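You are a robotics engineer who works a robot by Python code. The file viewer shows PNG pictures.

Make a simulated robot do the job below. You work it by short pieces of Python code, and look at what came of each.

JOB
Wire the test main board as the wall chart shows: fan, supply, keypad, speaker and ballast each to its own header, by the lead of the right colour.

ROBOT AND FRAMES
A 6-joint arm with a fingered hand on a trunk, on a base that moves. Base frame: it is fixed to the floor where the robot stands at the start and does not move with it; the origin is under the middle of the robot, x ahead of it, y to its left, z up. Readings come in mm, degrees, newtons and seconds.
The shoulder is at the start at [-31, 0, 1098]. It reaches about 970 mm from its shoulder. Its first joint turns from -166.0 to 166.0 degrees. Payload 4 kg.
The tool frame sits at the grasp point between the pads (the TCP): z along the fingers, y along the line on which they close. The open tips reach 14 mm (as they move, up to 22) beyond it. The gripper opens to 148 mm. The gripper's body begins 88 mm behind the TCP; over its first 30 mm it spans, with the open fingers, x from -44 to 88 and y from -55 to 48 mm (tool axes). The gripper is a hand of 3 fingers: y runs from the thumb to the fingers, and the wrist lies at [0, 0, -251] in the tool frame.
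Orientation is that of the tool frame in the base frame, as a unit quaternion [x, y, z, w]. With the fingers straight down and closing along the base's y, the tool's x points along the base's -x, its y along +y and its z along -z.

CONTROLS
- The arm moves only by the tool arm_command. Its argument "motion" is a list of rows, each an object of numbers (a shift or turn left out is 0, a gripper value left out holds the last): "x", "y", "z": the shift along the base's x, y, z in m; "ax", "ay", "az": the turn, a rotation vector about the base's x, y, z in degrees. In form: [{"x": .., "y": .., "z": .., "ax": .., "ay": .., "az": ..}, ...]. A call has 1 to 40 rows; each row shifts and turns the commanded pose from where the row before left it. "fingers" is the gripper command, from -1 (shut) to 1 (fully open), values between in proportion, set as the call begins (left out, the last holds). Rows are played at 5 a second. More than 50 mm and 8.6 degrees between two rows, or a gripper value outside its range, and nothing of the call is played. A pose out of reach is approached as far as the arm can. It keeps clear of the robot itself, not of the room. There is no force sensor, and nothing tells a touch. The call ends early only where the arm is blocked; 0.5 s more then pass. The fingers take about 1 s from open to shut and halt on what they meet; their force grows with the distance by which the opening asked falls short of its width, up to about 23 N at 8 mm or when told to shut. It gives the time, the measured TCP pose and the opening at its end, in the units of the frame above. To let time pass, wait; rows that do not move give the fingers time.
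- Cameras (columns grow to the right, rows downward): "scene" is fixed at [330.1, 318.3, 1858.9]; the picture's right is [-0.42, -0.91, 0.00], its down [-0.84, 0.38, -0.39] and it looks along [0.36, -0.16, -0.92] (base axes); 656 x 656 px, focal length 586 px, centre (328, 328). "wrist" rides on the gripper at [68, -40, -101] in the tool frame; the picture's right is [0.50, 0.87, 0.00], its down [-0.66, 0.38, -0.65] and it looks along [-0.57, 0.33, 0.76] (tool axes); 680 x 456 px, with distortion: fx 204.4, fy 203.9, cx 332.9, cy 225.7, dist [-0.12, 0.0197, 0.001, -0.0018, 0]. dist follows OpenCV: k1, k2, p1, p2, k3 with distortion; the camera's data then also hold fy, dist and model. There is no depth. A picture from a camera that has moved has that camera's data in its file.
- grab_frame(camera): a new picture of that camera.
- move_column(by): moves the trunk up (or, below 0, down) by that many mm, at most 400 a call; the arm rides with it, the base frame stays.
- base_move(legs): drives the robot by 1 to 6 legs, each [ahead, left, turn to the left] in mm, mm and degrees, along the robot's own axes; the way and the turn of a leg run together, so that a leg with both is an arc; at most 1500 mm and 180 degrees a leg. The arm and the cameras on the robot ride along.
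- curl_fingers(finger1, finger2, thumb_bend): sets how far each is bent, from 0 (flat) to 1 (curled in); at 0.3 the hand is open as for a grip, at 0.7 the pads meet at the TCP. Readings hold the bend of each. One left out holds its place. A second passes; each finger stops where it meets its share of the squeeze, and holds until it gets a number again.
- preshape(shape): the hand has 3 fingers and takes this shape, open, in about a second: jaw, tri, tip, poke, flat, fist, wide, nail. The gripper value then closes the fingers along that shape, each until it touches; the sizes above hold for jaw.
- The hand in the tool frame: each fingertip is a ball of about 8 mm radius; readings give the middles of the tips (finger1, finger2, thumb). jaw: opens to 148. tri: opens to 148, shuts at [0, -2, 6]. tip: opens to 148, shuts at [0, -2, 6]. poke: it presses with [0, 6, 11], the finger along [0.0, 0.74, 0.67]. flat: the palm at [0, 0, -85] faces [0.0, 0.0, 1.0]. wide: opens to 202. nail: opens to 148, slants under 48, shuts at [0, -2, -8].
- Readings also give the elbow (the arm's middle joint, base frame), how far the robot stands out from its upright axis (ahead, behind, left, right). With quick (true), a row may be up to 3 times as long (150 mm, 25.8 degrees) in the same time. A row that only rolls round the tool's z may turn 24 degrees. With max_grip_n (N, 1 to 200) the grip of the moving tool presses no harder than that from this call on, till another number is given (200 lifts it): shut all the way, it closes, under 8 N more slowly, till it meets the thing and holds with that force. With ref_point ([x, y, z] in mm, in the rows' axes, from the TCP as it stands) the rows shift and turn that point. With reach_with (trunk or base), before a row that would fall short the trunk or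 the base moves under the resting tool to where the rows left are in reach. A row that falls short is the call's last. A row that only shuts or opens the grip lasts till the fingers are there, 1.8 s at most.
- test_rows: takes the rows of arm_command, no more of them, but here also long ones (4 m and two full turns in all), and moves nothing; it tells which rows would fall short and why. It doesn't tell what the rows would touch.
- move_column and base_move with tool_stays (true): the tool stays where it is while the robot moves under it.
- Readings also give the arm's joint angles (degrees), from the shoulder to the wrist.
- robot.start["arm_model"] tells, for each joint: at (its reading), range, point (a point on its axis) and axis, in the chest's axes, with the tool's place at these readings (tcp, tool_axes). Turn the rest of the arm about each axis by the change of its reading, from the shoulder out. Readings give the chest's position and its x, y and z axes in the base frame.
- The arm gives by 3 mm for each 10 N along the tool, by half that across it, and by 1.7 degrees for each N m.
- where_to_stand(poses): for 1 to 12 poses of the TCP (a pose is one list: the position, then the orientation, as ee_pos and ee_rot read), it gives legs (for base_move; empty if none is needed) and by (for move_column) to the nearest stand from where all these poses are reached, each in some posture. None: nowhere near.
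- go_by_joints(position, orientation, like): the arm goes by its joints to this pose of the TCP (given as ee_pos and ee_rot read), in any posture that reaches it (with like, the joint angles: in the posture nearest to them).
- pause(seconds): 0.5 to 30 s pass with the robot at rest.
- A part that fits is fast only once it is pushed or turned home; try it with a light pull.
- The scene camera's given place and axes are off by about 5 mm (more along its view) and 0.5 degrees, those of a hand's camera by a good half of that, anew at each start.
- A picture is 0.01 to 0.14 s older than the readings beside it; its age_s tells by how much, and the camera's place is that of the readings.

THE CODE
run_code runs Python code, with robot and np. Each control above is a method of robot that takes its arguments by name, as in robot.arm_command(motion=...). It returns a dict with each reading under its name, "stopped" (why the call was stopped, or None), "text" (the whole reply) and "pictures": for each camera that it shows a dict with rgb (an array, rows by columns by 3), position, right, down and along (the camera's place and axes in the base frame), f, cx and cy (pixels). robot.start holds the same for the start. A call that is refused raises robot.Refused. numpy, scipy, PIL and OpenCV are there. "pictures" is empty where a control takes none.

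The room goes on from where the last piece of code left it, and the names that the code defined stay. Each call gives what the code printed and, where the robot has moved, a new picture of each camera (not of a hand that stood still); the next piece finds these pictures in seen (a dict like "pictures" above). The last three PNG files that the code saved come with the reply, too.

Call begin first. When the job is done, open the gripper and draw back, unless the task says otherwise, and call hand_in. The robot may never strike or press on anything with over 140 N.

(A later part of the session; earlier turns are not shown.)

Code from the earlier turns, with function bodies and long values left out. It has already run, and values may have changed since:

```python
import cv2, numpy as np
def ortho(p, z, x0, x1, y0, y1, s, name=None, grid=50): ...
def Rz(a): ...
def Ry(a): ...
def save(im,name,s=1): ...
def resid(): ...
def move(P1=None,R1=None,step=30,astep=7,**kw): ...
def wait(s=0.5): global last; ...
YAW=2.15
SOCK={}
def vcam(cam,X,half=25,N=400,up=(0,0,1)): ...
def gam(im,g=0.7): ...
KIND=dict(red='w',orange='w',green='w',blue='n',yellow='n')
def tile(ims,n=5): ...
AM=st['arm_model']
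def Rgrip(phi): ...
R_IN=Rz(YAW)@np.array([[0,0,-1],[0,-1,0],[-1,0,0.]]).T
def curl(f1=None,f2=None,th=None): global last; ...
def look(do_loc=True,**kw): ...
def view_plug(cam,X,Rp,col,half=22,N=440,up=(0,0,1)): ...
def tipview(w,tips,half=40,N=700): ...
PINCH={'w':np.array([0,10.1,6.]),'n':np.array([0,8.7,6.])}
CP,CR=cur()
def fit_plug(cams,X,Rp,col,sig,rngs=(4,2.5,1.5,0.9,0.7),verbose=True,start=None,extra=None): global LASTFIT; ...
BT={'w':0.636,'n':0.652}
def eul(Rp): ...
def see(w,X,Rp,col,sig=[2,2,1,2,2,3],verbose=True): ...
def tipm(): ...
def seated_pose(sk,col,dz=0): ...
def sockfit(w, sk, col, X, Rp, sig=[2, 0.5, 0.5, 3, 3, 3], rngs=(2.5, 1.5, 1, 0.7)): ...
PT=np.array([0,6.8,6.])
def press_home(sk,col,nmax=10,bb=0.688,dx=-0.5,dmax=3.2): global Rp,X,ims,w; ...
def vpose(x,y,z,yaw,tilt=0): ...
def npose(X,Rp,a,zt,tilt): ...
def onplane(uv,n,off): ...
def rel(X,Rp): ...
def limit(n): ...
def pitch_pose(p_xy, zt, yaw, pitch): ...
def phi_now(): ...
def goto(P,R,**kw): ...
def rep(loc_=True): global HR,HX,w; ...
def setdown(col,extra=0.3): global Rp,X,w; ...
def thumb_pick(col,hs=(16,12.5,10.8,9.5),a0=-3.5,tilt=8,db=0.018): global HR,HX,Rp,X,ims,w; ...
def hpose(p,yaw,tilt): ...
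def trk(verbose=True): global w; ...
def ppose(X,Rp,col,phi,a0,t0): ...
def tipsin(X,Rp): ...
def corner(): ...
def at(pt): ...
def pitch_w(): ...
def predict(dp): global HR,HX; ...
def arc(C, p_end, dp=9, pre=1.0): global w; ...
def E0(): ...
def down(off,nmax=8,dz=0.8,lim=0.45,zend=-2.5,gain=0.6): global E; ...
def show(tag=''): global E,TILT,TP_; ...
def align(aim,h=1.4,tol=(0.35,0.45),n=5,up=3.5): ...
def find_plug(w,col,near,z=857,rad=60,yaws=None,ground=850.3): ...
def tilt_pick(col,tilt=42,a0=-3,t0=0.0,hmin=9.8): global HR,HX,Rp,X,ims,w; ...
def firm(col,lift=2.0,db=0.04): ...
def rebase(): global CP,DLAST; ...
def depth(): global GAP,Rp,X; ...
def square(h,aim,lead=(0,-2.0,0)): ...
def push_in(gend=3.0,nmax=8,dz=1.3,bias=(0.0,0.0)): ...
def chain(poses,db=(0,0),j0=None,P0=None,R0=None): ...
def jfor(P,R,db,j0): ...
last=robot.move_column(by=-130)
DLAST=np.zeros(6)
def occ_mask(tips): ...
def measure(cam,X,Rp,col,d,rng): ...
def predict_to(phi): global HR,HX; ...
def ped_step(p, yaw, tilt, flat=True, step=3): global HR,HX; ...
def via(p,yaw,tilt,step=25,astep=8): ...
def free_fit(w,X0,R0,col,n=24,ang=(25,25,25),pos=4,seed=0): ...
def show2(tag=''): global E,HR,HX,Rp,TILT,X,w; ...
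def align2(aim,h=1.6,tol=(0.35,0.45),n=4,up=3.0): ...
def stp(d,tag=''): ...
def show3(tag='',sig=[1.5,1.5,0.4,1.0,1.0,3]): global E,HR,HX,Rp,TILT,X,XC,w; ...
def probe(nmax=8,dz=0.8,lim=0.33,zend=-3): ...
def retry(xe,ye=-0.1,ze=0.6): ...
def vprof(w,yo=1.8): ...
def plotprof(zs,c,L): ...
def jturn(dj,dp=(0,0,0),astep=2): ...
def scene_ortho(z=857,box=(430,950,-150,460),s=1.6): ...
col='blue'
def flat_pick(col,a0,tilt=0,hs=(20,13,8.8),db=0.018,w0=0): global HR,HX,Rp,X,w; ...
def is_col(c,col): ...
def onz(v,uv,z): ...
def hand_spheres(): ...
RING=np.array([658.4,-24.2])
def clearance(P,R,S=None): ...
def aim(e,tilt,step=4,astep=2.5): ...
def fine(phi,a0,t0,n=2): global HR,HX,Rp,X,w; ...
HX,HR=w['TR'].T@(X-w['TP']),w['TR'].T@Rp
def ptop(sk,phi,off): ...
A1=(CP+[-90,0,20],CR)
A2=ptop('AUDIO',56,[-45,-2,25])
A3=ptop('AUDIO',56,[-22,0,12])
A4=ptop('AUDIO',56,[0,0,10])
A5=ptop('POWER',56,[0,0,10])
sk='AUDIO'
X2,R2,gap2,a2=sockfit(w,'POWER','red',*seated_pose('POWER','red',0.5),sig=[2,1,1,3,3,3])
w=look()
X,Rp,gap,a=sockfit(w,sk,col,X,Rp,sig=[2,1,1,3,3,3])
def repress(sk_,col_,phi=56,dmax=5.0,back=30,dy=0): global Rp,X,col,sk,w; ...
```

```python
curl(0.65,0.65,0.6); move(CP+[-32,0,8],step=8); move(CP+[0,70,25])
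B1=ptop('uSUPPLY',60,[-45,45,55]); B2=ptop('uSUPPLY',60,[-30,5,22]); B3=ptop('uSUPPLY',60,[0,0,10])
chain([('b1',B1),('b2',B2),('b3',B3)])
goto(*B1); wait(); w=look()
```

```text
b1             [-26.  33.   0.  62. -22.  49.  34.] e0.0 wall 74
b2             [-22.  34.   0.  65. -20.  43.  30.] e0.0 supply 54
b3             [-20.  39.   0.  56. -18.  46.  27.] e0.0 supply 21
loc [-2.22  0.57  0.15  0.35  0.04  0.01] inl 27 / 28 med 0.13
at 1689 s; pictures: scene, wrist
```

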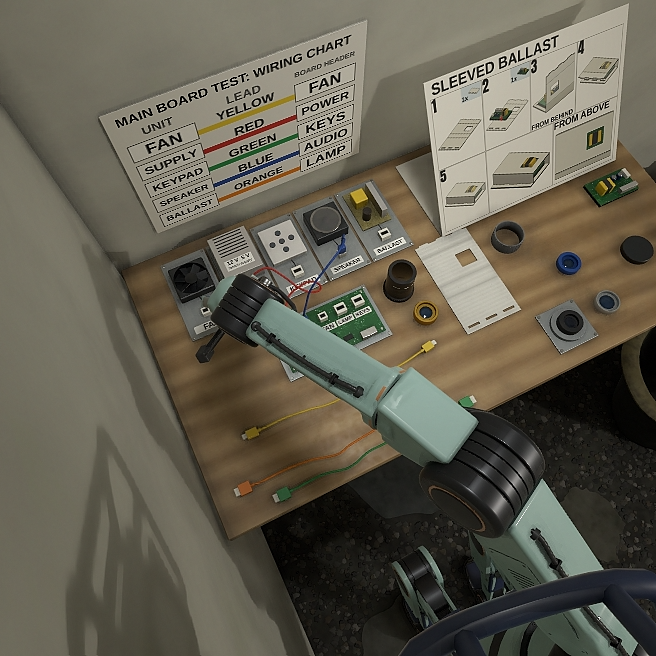

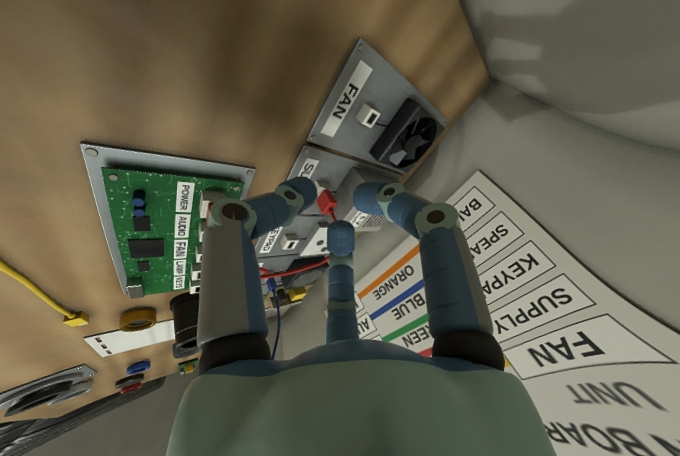

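```python
repress('uSUPPLY','red',phi=58,dy=4)
```

```text
loc [-0.69  1.4  -0.73 -0.03 -0.01 -0.1 ] inl 2 / 3 med 0.09
before 4.559060398511246 [ 1.14 -1.22  0.25] 98
off by [-2.2 -0.7 -3.4  0.5 -0.3 -0.1]
[0.68, 0.68, 0.6] [[9.6, 6.3, 5.6], [-10.2, 6.3, 6.5]] [-0.7 -0.5  9.6]
gap 0.60 tilt [1.4 2.7 0.8] inl 100 d [-2.1  1.9 -3.6]
gap 0.38 tilt [1.9 3.4 0.7] inl 99 d [-2.1  1.9 -3.1]
gap 0.27 tilt [1.8 3.8 0.6] inl 104 d [-2.2  1.7 -2.2]
gap -0.13 tilt [0.6 7.2 0.7] inl 100 d [-0.9  1.7 -1.8]
gap 0.00 tilt [6.8 3.8 0.7] inl 93 d [-1.3  1.1 -0.8]
gap -0.03 tilt [7.3 3.4 0.5] inl 94 d [-1.3  1.3  0.6]
gap -0.52 tilt [1.5 7.9 1. ] inl 86 d [-1.2  0.2  1.5]
gap -0.76 tilt [3.4 3.4 1.9] inl 90 d [-0.8  2.6  1.9]
off by [-1.7 -2.7  4.1  0.5 -0.4 -0.1]
gap -0.82 tilt [2.4 3.3 1.8] inl 90 d [-1.1  1.   3. ]
released: gap -0.94 [ 0.8 -1.8  1.4]
at 1710 s; pictures: scene, wrist, a.png
```

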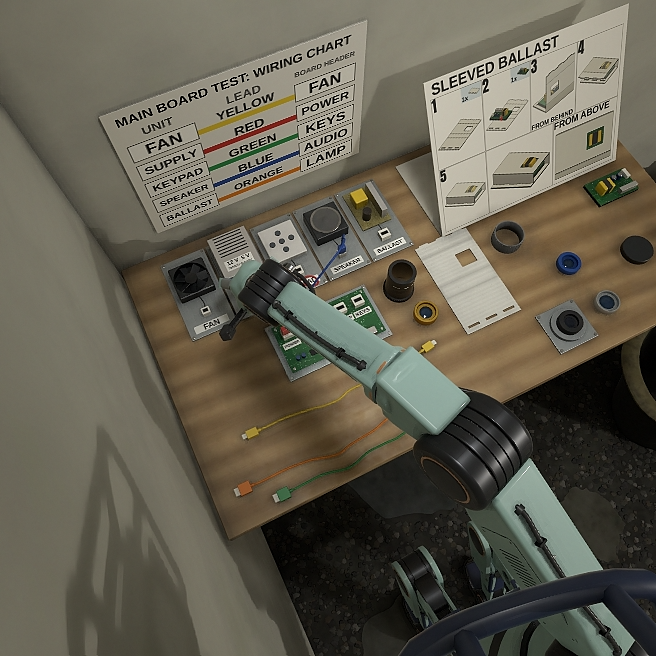

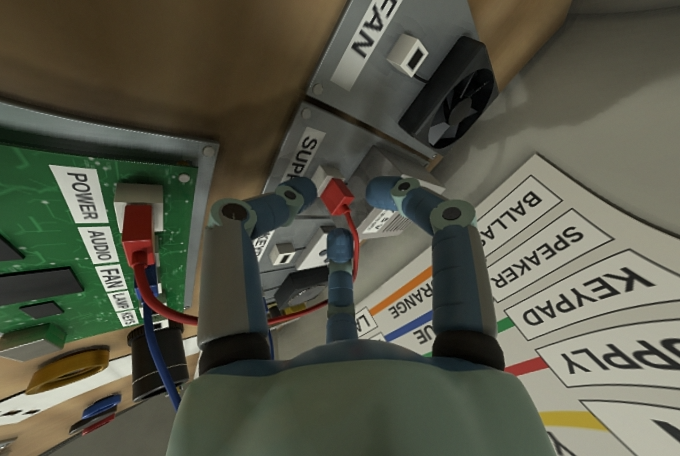

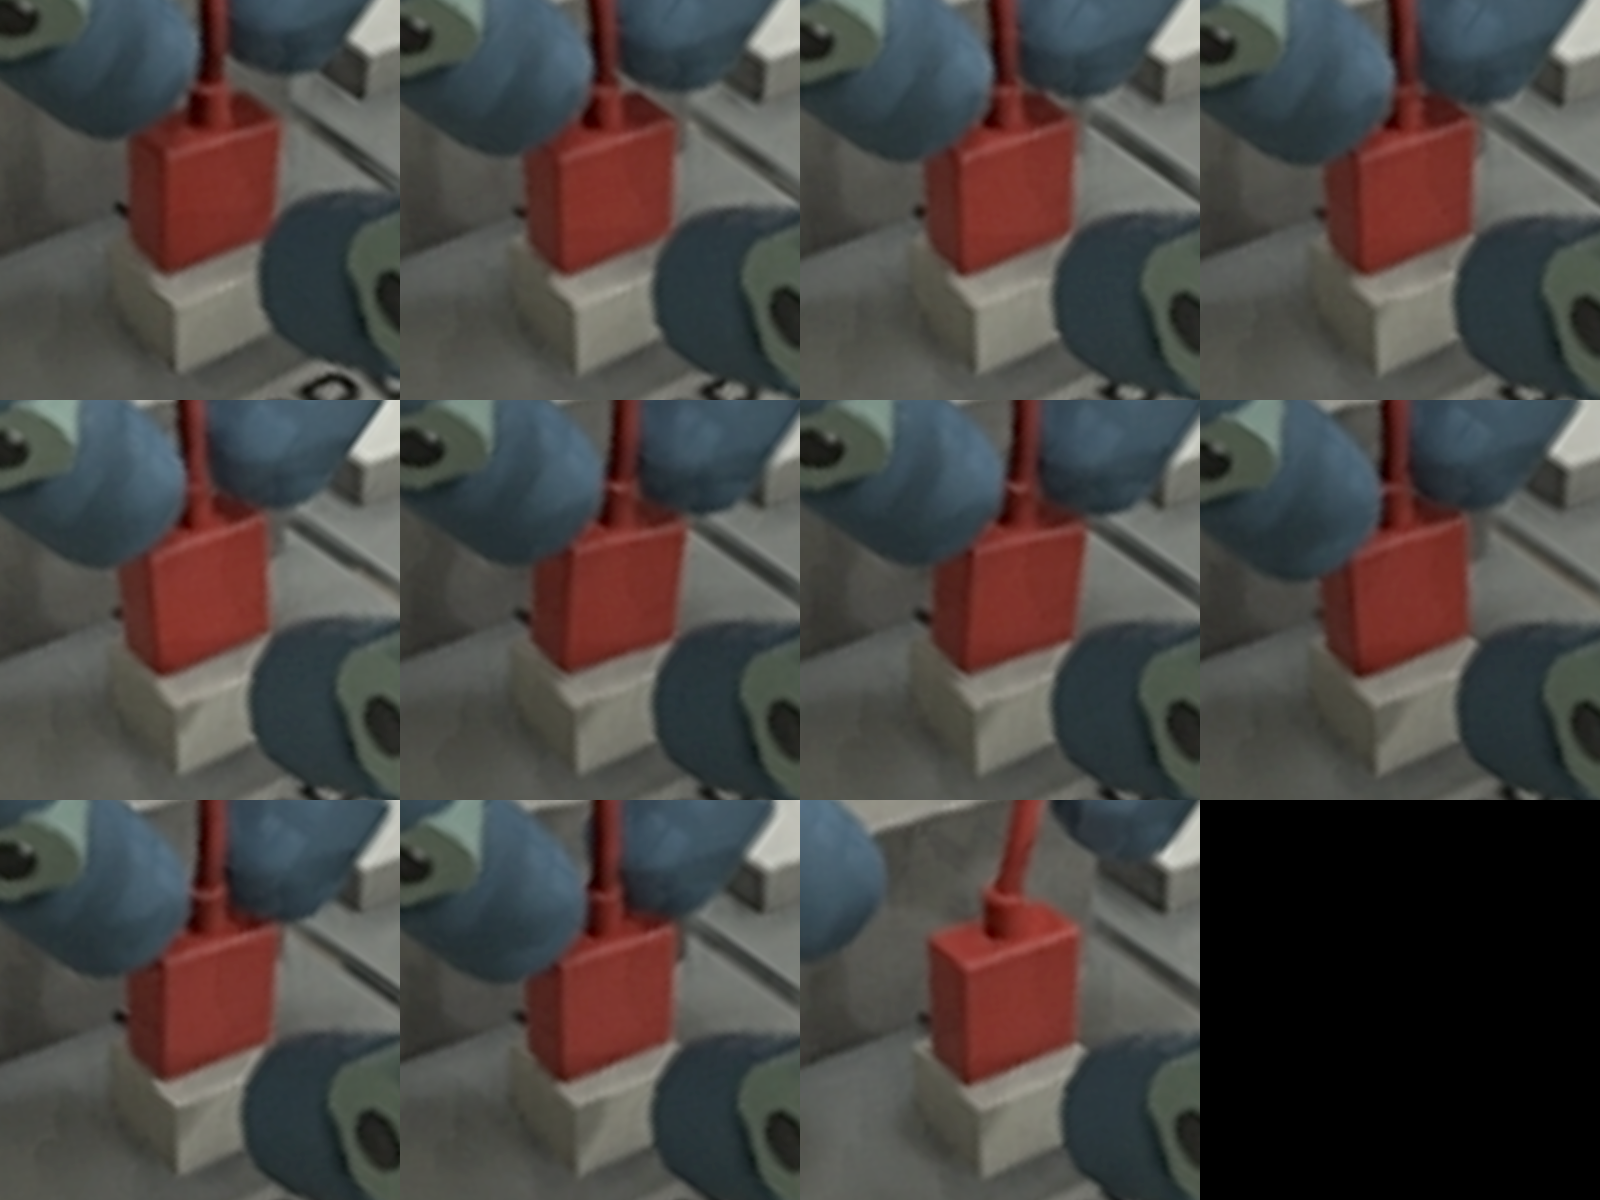

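```python
curl(0.65,0.65,0.6); move(CP+[-28,4,14],step=8); goto(*B1); move(CP+[-130,0,20]); wait(); w=look()
save(scene_ortho(),'a.png')
```

```text
off by [-1.1 -2.7 -3.3  0.4 -0.2 -0.1]
loc [-1.    2.52 -2.86  0.29 -0.08 -0.14] inl 4 / 4 med 0.10
at 1714 s; pictures: scene, wrist, a.png
```

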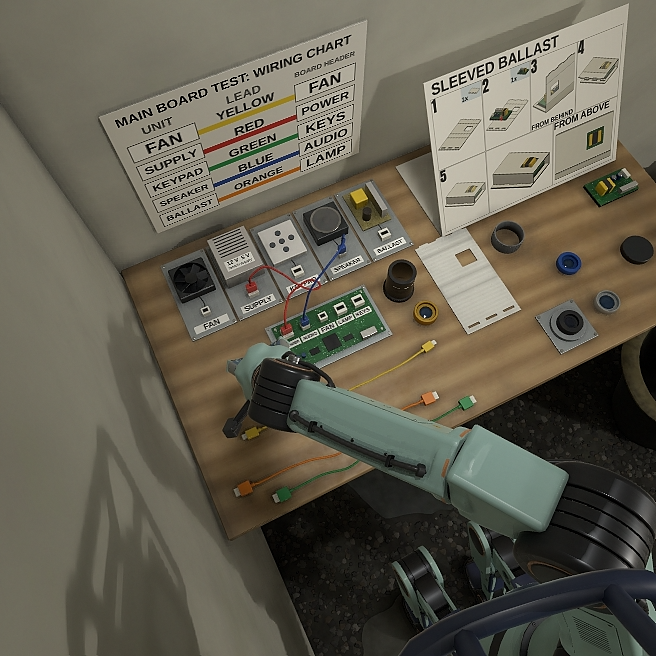

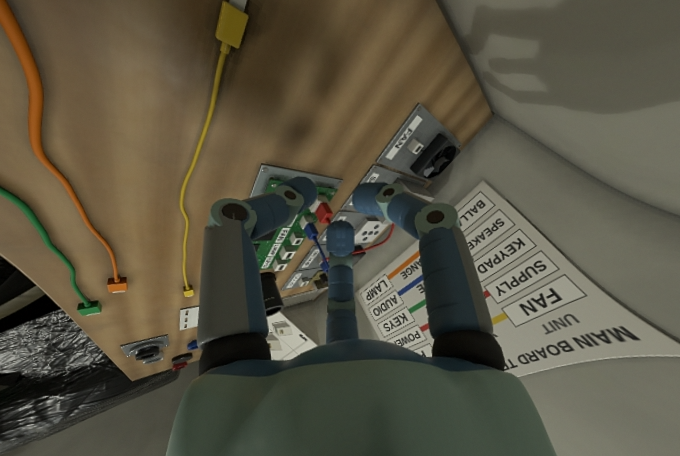

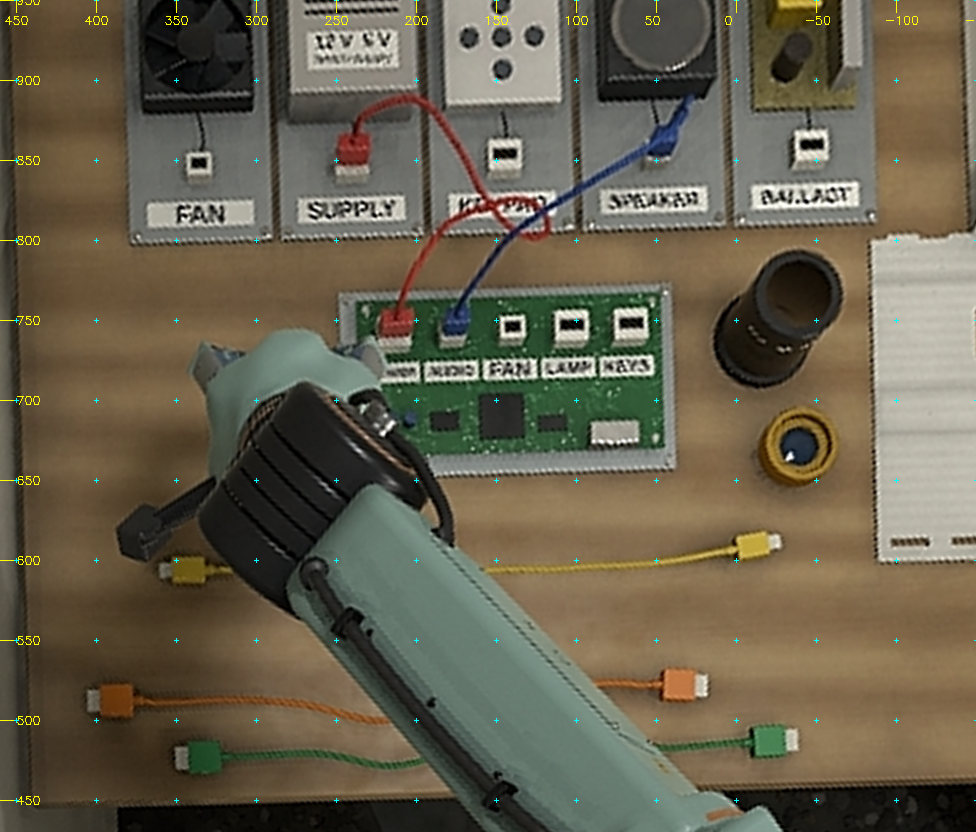

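```python
col='yellow'; sk='FAN'; b=BT[KIND[col]]
print(AM['range'],PINCH,RING)
chain([('mid',hpose((620,200,950),200,-10)),('mid2',hpose((605,60,920),250,0)),('pick',hpose((602,0,860),282,0)),('ped0',hpose((668,88,880),272,0)),('ped30',hpose((668,88,876),272,30)),('ped57',hpose((668,88,876),272,57)),
 ('up',hpose((660,100,930),272,45)),('t1',hpose((660,110,940),240,10)),('t2',hpose((670,130,940),200,-20)),('ins',hpose((730,151,900),182,-33))])
```

```text
[[-164.0, 164.0], [-84.0, 118.0], [0.0, 0.0], [2.0, 147.0], [-164.0, 164.0], [-115.0, 115.0], [-172.0, 172.0]] {'w': array([ 0. , 10.1,  6. ]), 'n': array([0. , 8.7, 6. ])} [658.4 -24.2]
mid            [-19.  11.   0.  91.  -5.  57.   2.] e0.0 tube 166
mid2           [ -3.  13.   0.  91.  -1.  64. -66.] e0.0 ring 68
pick           [   5.   17.    0.   95.    1.   56. -106.] e0.0 ring 14
ped0           [ -5.  25.   0.  77.  -1.  66. -86.] e0.0 ring 29
ped30          [-18.  31.   0.  73. -33.  76. -62.] e0.0 tube 41
ped57          [-26.  42.   0.  67. -54.  93. -51.] e0.0 tube 58
up             [-25.  33.   0.  68. -45.  91. -57.] e0.0 tube 78
t1             [-12.  26.   0.  66. -10.  83. -46.] e0.0 tube 81
t2             [ -9.  10.   0.  95.   3.  43. -13.] e0.0 tube 83
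ins            [-14.  17.   0.  97. -24.  24.  31.] e0.0 tube 75
at 1714 s; pictures: none, as the robot has not moved
```

```python
curl(b-0.022,b-0.022,0.6)
via((620,200,950),200,-10); via((605,60,920),250,0); via((602,0,895),282,0); wait(); w=look()
X,Rp=find_plug(w,col,(602.7,-3.4),rad=35,yaws=[262,282,302])
save(view_plug(w['cam'],X,Rp,col,30,440),'a.png')
```

```text
no features
multi [601.2   1.5 856. ] [-80.7  -3.4  -4.3] (66, 67) lowest 850.1
at 1721 s; pictures: scene, wrist, a.png
```

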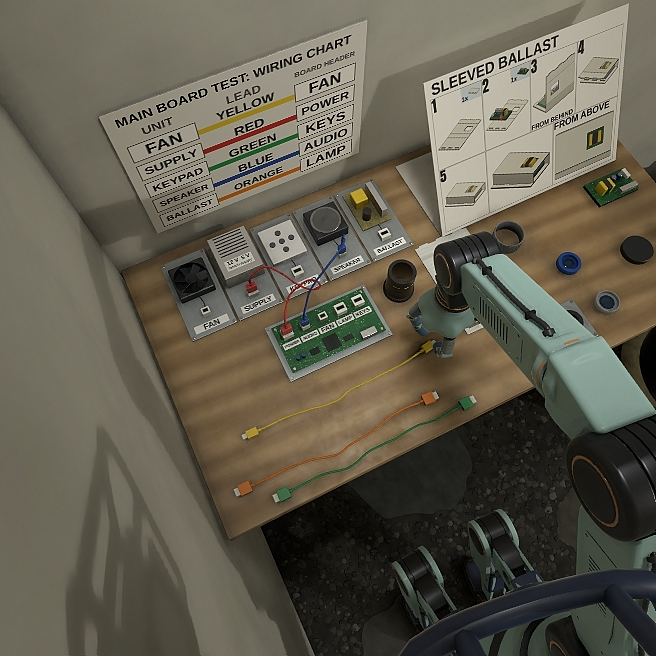

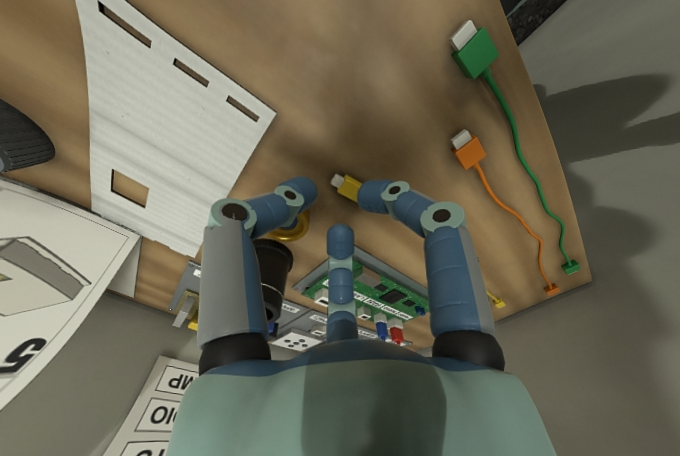

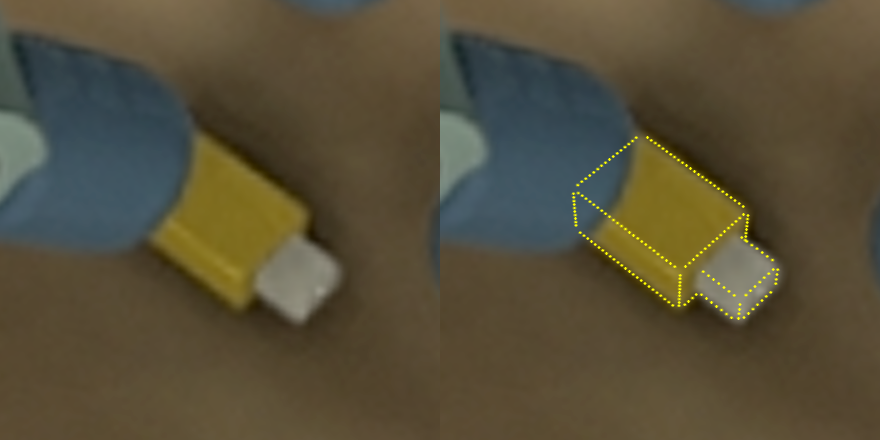

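```python
ims=[]; flat_pick(col,-2.5)
save(tile(ims,3),'a.png'); save(view_plug(w['cam'],X,Rp,col,30,440),'b.png'); print(last['fingertips'],DLAST)
```

```text
20 [600.7   1.4 855.9] [-80.8  -2.6  -3.6] 80 [[-2.9, -17.6, 13.6], [-4.2, 17.1, 16.6]] 0 [-1.   2.5 -2.9]
13 [601.5   1.6 855.8] [-80.4  -1.8  -2.9] 91 [[-3.3, -18.5, 6.8], [-4.4, 16.4, 9.4]] 0 [-1.   2.5 -2.9]
8.8 [601.    1.4 855.8] [-80.2  -2.   -2.5] 79 [[-3.7, -16.9, 2.8], [-4.8, 18.0, 5.2]] 0 [-1.   2.5 -2.9]
[[17.3, 9.7, 6.0], [-17.6, 11.1, 5.3], [-0.7, -27.3, 6.2]] [-1.    2.52 -2.86  0.29 -0.08 -0.14]
at 1725 s; pictures: scene, wrist, a.png, b.png
```

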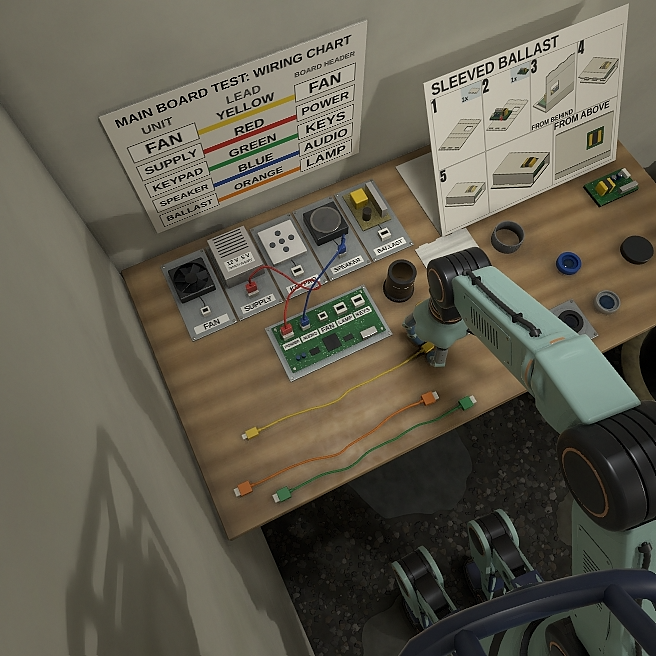

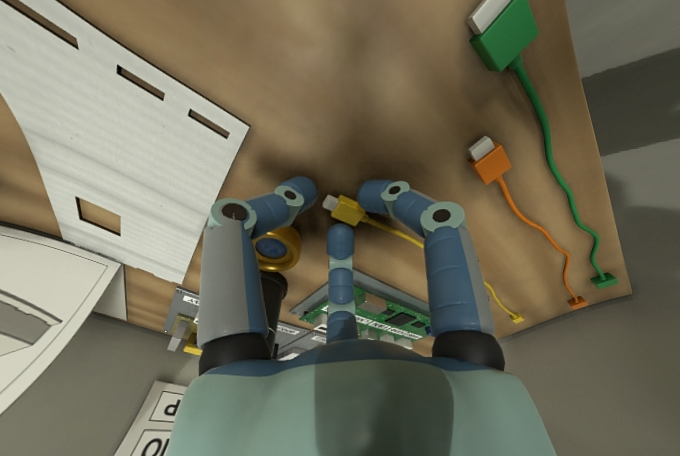

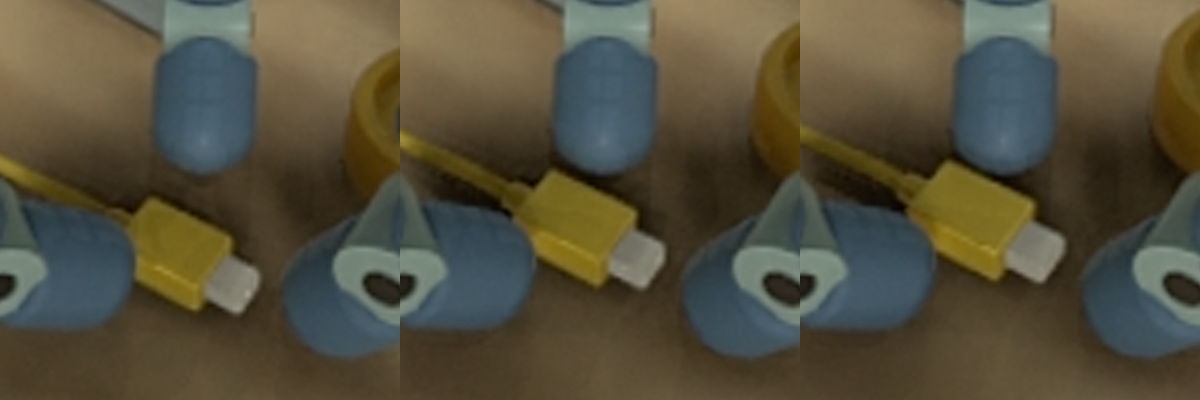

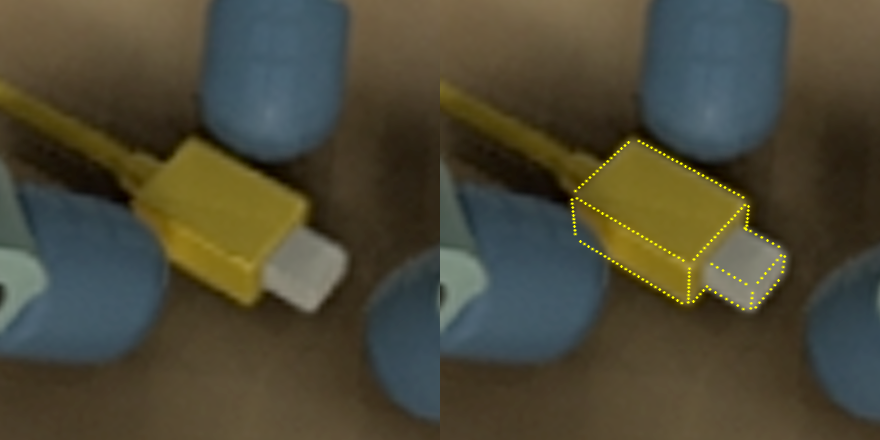

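```python
ims=[]; print(resid().round(1)); move(CP+[0,0,-0.6]); wait(); print(resid().round(1))
curl(b+0.014,b+0.014,0.6); wait(); trk(); print(last['bend'],last['fingertips'][:2])
move(CP+[0,0,6],step=3); wait(); trk()
move(CP+[0,4,20],step=6); wait(); trk()
save(tile(ims,3),'a.png')
```

```text
[-0.3 -1.8 -2.4  0.2  0.1 -0.2]
[-0.6 -2.3 -2.   0.2  0.1 -0.2]
  X [0.3 6.4 9.3] phi 0.7 w [-1.    0.02  0.03] inl 58 / 76 tips [[-0.5, -12.8, 3.3], [-0.2, 13.6, 4.3]]
[0.66, 0.66, 0.6] [[13.0, 6.6, 5.6], [-13.4, 6.9, 5.4]]
  X [0.4 6.3 9.3] phi -1.5 w [-1.    0.01  0.03] inl 58 / 80 tips [[-0.3, -12.8, 3.3], [-0.4, 13.6, 4.3]]
  X [0.2 6.3 9.4] phi -4.9 w [-1.   -0.02  0.01] inl 58 / 81 tips [[0.3, -12.8, 3.6], [-0.5, 13.6, 4.3]]
at 1730 s; pictures: scene, wrist, a.png
```

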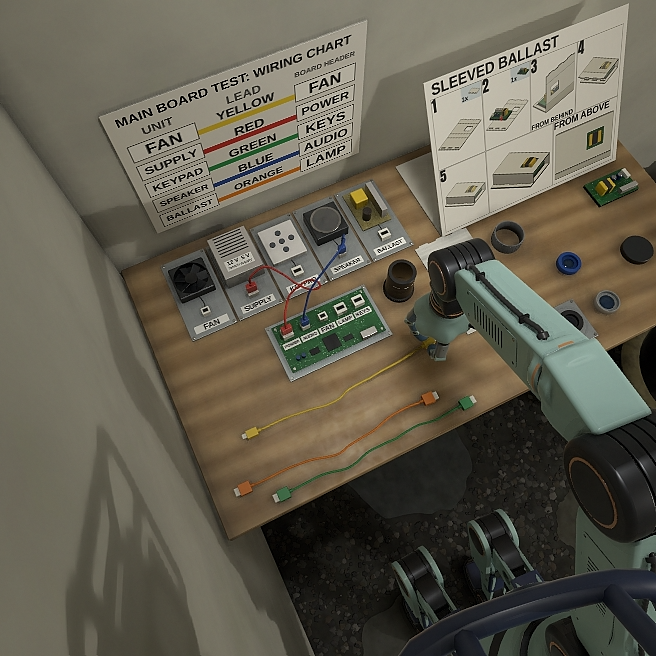

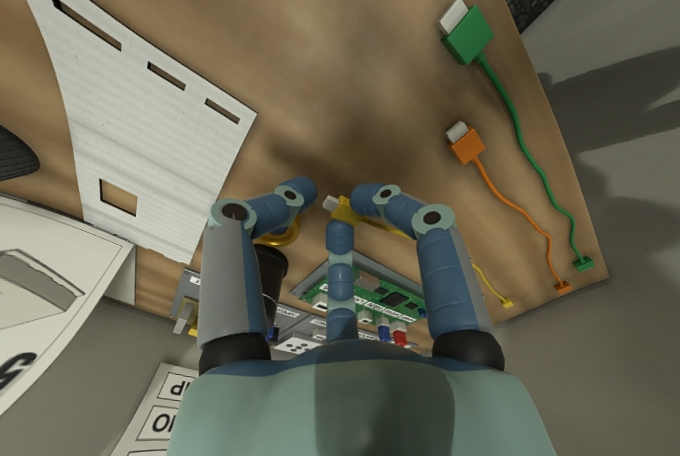

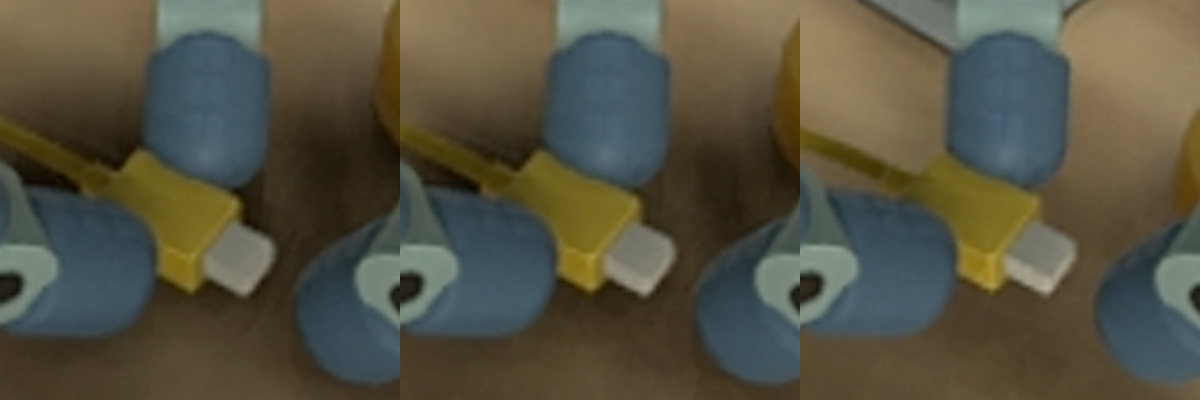

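```python
ims=[]
via((625,30,905),276,0,step=12); via((668,84,893),272,0,step=12); wait(); trk(); print(w['nf'],w['d'].round(1),at(HX).round(1),eul(w['TR']@HR))
o=ortho(w['cam'],870,630,710,40,130,8); save(o,'b.png'); save(tile(ims,1),'a.png')
```

```text
X [0.  5.7 9.8] phi -9.9 w [-1.   -0.05  0.01] inl 56 / 75 tips [[0.5, -13.0, 4.1], [-1.0, 13.3, 4.8]]
17 [-3.  -1.9 -0.7  0.1  0.2 -0. ] [665.7  78.6 890.8] [-90.7  -9.7  -0.7]
at 1734 s; pictures: scene, wrist, b.png, a.png
```

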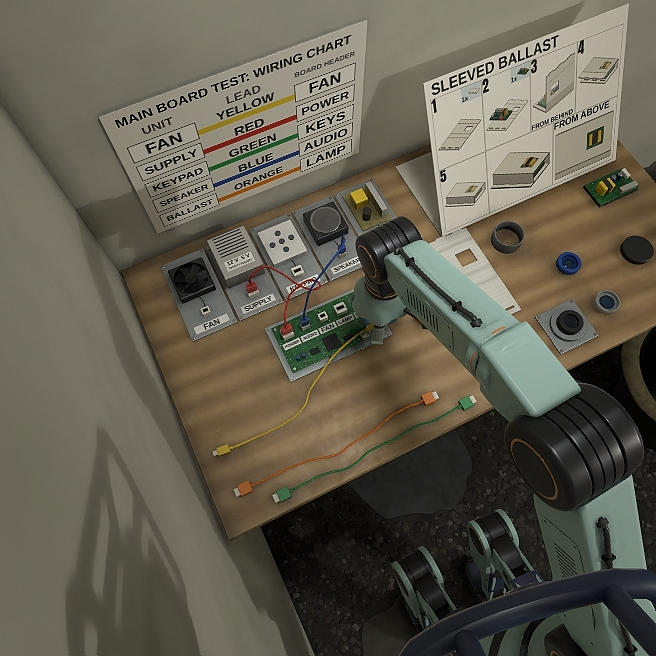

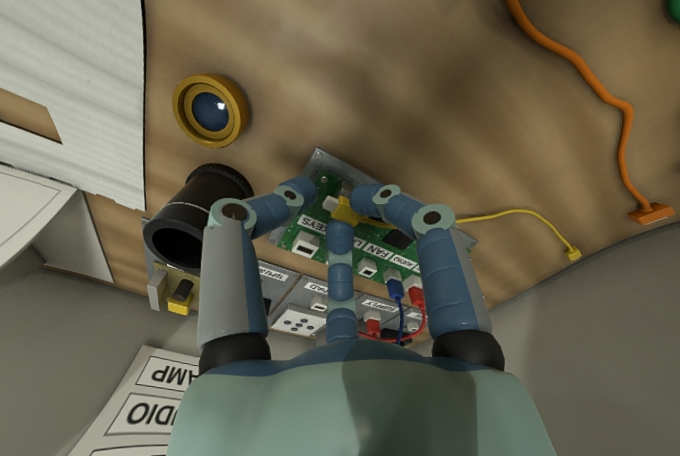

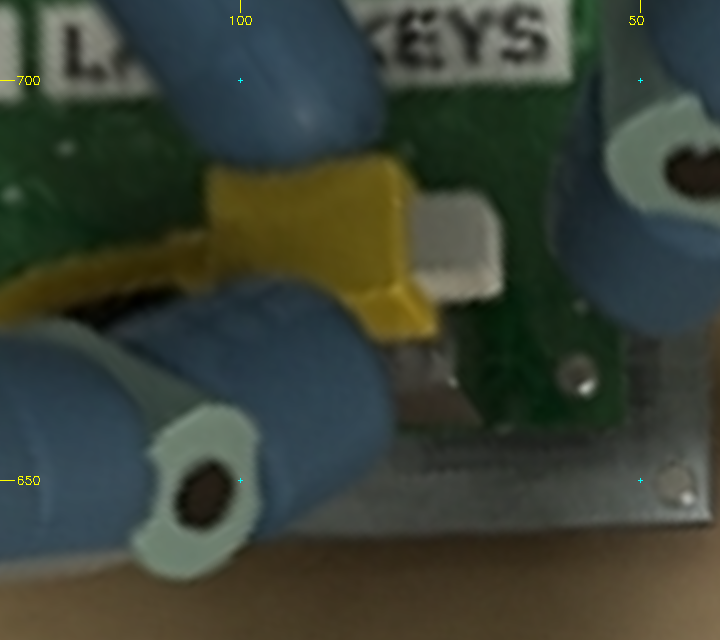

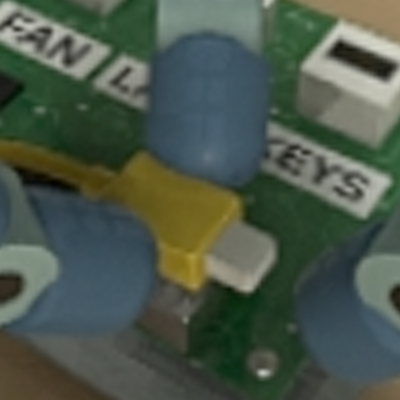

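```python
ims=[]
via((668,97,888),272,0,step=8); via((668,85,884),272,0,step=6); wait(); trk(); print(at(HX).round(1),w['d'].round(1))
ped_step((668,85,878.5-DLAST[2]),272,3,flat=True)
ped_step((668,85,877.0-DLAST[2]),272,15,flat=True)
save(tile(ims,3),'a.png'); save(view_plug(w['cam'],at(HX),w['TR']@HR,col,30,440),'b.png')
```

```text
X [0.5 6.4 7.6] phi -8.2 w [-1.    0.03  0.05] inl 49 / 65 tips [[-0.7, -13.8, 1.0], [0.3, 13.2, 3.9]]
[668.7  84.9 881.8] [-1.6 -1.7 -0.9  0.3  0.2 -0. ]
off by [-3.4  0.6  5.4  0.6  0.1 -0.3]
tilt 3 phi -37.1 eul [-83.  -39.8  -4.8] X [664.4  82.9 875. ] tips [[-3.9, -14.9, 0.1], [8.6, 14.8, -0.3]] inl 13 d [-2.8 -2.9 -1.9] 23
off by [-4.3 -2.5 -0.7  0.2  0.2 -0.2]
tilt 15 phi 25.3 eul [-90.4  10.3  -3.9] X [668.1  89.1 878.6] tips [[1.2, -13.0, 0.5], [0.7, 13.0, 3.6]] inl 13 d [-4.9 -4.1  0.3] 24
at 1742 s; pictures: scene, wrist, a.png, b.png
```

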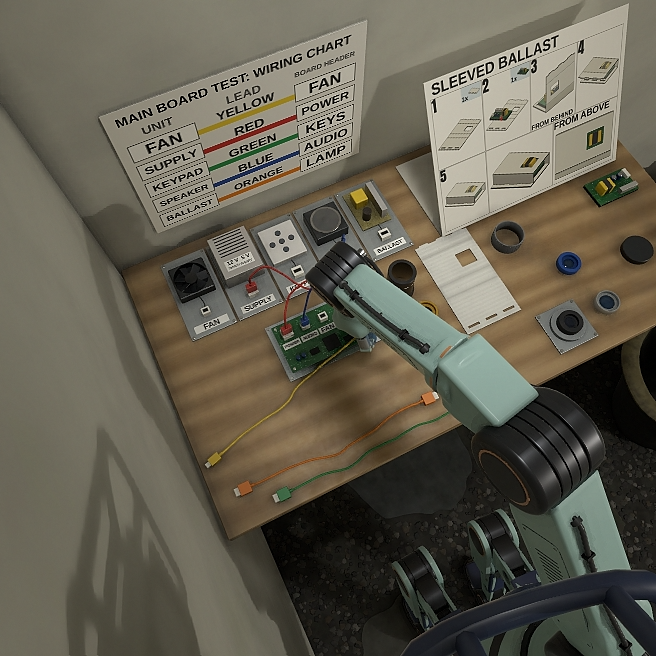

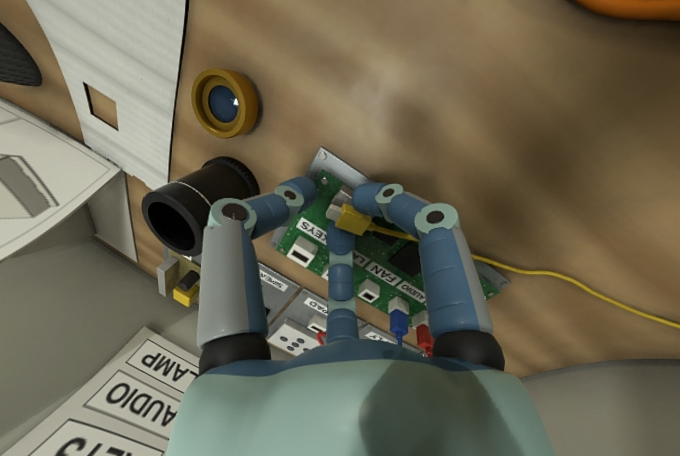

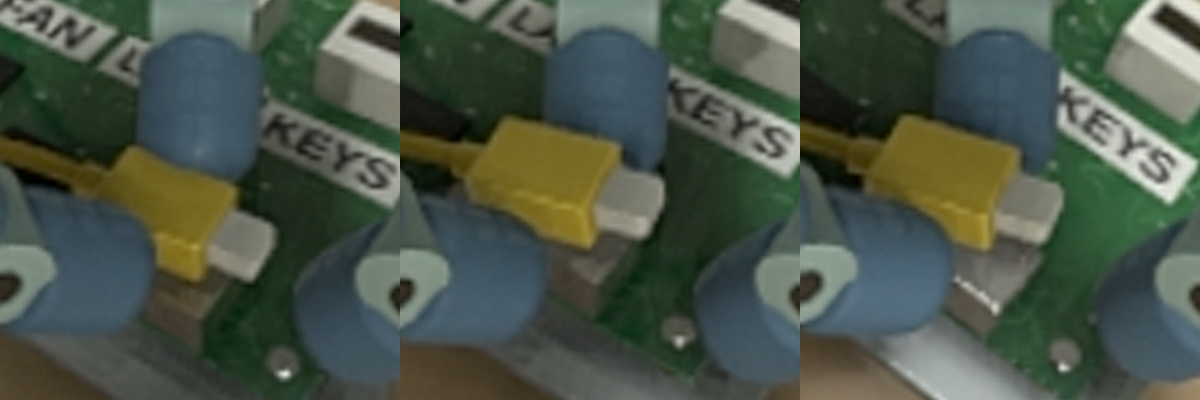

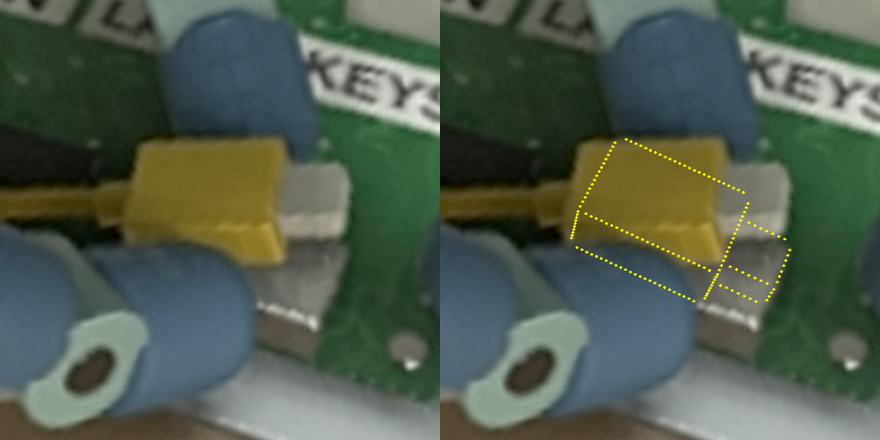

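```python
best=free_fit(w,np.array([668,86,882.]),Rz(272),col,n=20,ang=(8,10,8),pos=5)
print(best[0],best[1].round(1),eul(best[2])); X,Rp=best[1:]
print(tipsin(X,Rp),last['bend'],last['fingertips'],at(tipm()).round(1))
save(view_plug(w['cam'],X,Rp,col,30,600),'b.png')
```

```text
64 [667.6  89.8 883.9] [-82.2 -21.6  -1.5]
[[-1.2, -12.5, -4.3], [2.5, 13.4, -3.7]] [0.66, 0.67, 0.6] [[13.6, 8.4, 4.9], [-12.5, 7.3, 3.7], [-0.7, -27.3, 6.2]] [668.2  87.8 880.4]
at 1742 s; pictures: b.png
```

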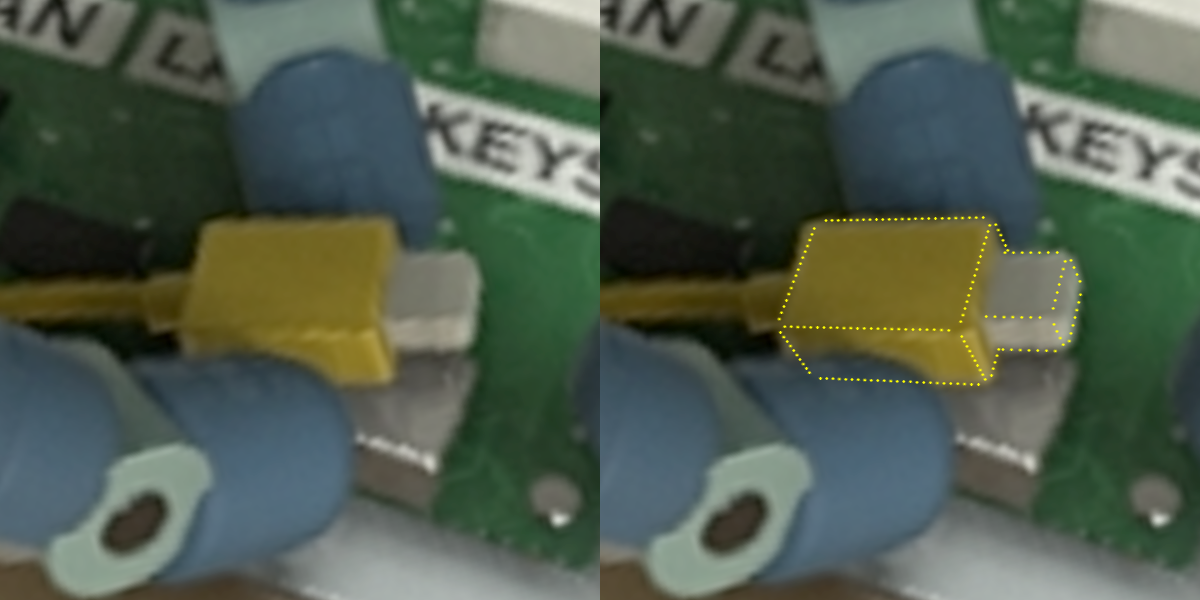

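```python
v=vcam(w['cam'],[664,76,868],16,800); save(gam(v['rgb'],0.7),'a.png')
v2=vcam(w['cam'],X,30,600)
pb=onz(v2,np.array([[428,512]]),862.4); print(pb)
for z in (868,870,872,874,876): print(z,onz(v2,np.array([[433,470],[472,360]]),z).round(1).tolist())
```

```text
[660.33  71.74 862.4 ]
868 [662.6, 72.5, 868.0]
870 [661.7, 72.3, 870.0]
872 [660.7, 72.2, 872.0]
874 [659.8, 72.0, 874.0]
876 [658.9, 71.8, 876.0]
at 1742 s; pictures: a.png
```

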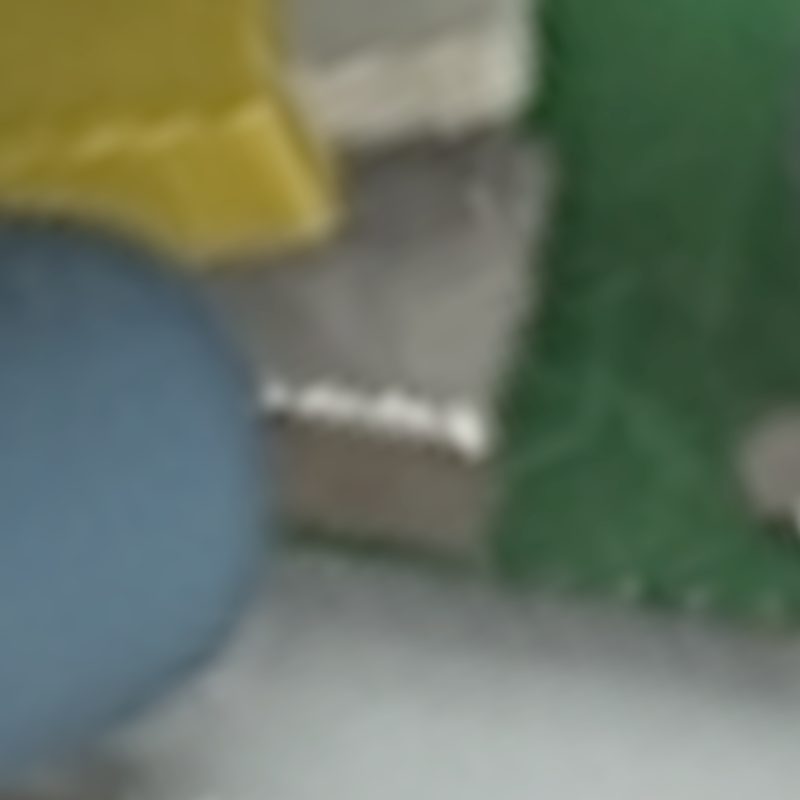

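```python
ims=[]; HX,HR=w['TR'].T@(X-w['TP']),w['TR'].T@Rp
move(CP+[0,-5,-1.5],step=2); wait(); trk(); print(at(HX).round(1),eul(w['TR']@HR),at(tipm()).round(1))
curl(b-0.004,b-0.004,0.6); wait(); w=look(verbose=False); ims.append(tipview(w,[],30,400))
best=free_fit(w,np.array([668,85,878.]),Rz(275)@Ry(-5),col,n=12,ang=(8,8,8),pos=4); X,Rp=best[1:]
print(best[0],X.round(1),eul(Rp),tipsin(X,Rp),at(tipm()).round(1))
save(tile(ims,2),'a.png'); save(view_plug(w['cam'],X,Rp,col,30,440),'b.png')
```

```text
X [ 1.8 10.5  0.1] phi 0.6 w [-1.    0.04 -0.02] inl 46 / 77 tips [[0.6, -14.0, -7.4], [4.4, 14.9, -6.1]]
[667.5  87.2 880.3] [-85.5 -14.3   0.2] [668.3  83.1 874.4]
88 [667.9  87.  882.5] [-80.3 -13.7  -1.5] [[-11.0, -14.0, -7.8], [3.2, 18.8, -8.4]] [669.7  89.2 873.6]
at 1747 s; pictures: scene, wrist, a.png, b.png
```

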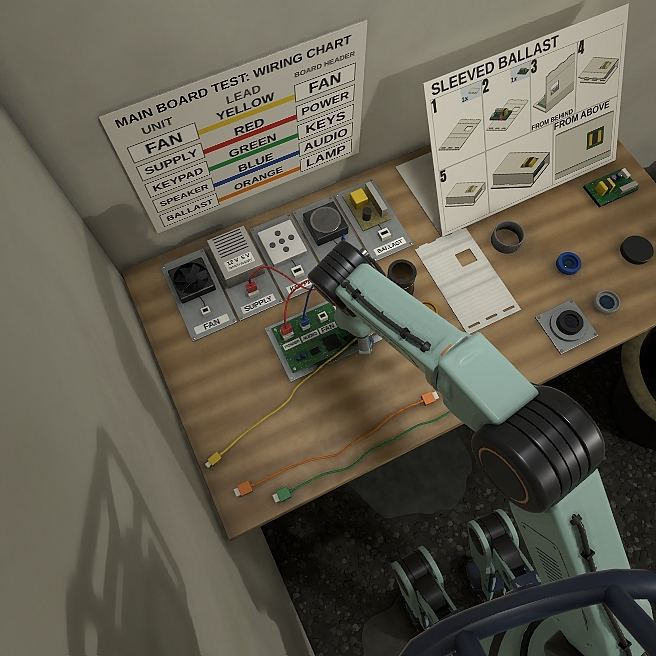

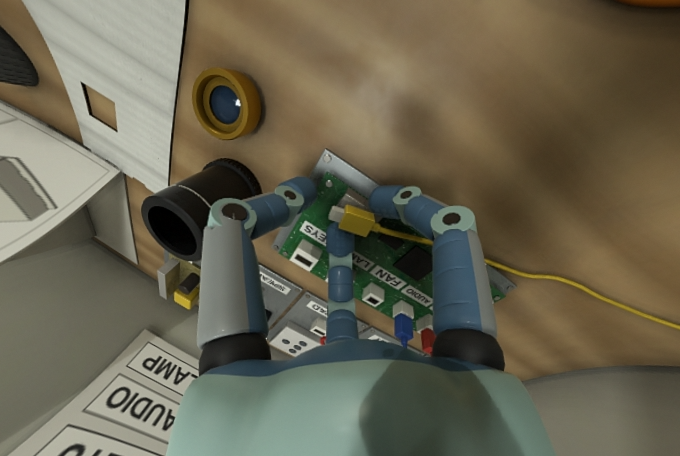

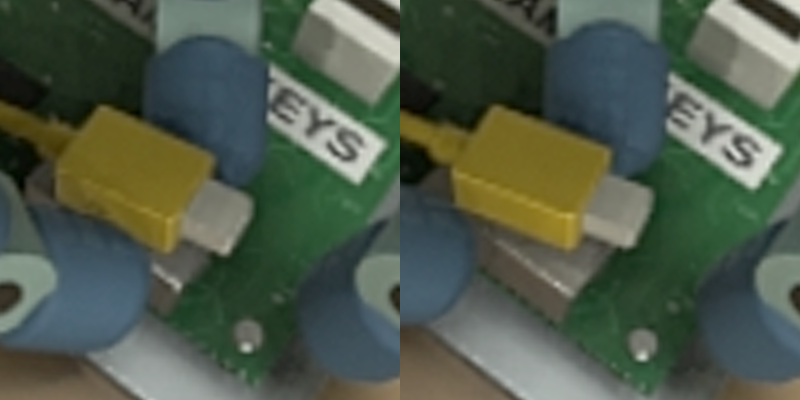

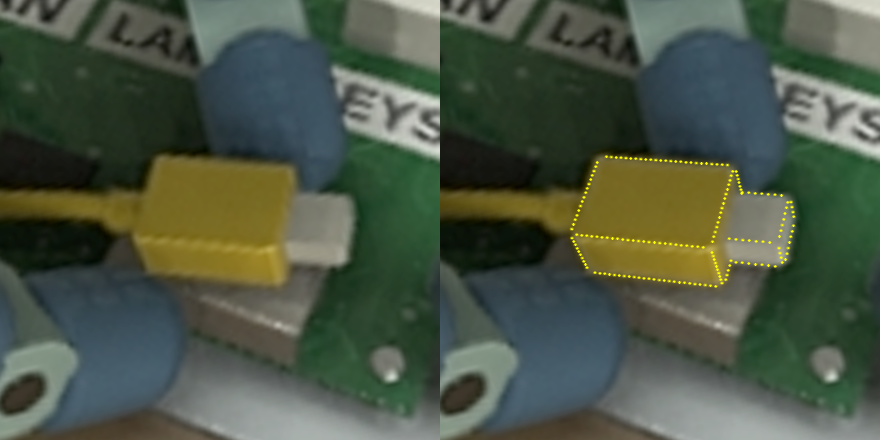

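```python
print(last['bend'],last['fingertips'],w['d'].round(1),resid().round(1))
print([at(np.array(t)).round(1).tolist() for t in last['fingertips']])
```

```text
[0.6, 0.64, 0.6] [[19.0, 18.7, 5.1], [-15.4, 9.0, 5.6], [-0.7, -27.3, 6.2]] [-2.  -3.2 -2.4  0.1  0.1 -0.2] [-2.2 -2.7 -0.8  0.1  0.1 -0.3]
[[652.4, 93.5, 872.7], [687.0, 85.0, 874.6], [673.5, 49.3, 883.4]]
at 1747 s; pictures: none, as the robot has not moved
```

```python
ims=[]
curl(0.60,0.60,0.6); wait(); print(last['bend'],last['fingertips'])
move(CP+[-3,0,9],step=3); wait(); w=look(verbose=False); X,Rp=see(w,X,Rp,col,sig=[2,2,1,3,4,3]); print(last['fingertips'],tipsin(X,Rp)); ims.append(tipview(w,[],30,400))
pc=X+Rp@[-4,0,0]
chain([('t40',hpose(pc+[0,0,6],276,40)),('t66',hpose(pc+[0,0,2],278,66)),('t72',hpose(pc+[0,0,0],278,72))])
via(pc+[0,4,8],276,45,astep=5); wait(); w=look(verbose=False); X,Rp=see(w,X,Rp,col,sig=[2,2,1,3,4,3]); print(tipsin(X,Rp),w['nf'],w['d'].round(1)); ims.append(tipview(w,[],30,400))
save(tile(ims,2),'a.png')
```

```text
[0.58, 0.6, 0.6] [[20.0, 27.8, 4.1], [-24.0, 12.7, 5.6], [-0.7, -27.3, 6.2]]
  see [668.   86.9 882.7] [-78.2 -12.1  -2.2] 67 73
[[21.7, 13.5, 5.8], [-24.0, 12.7, 5.6], [-0.7, -27.3, 6.2]] [[-6.0, -20.2, 0.1], [2.5, 24.7, 0.3]]
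t40            [-22.  31.   0.  75. -43.  80. -59.] e0.0 tube 48
t66            [-28.  41.   0.  74. -63.  94. -48.] e0.0 wall 61
t72            [-29.  44.   0.  73. -67.  98. -46.] e0.0 wall 50
  see [668.3  88.  882.2] [-77.2  -9.3  -3.4] 68 85
[[-9.5, -22.4, 9.0], [-3.5, 22.9, 11.3]] 25 [-1.7 -1.4 -1.2  0.1  0.  -0.2]
at 1753 s; pictures: scene, wrist, a.png
```

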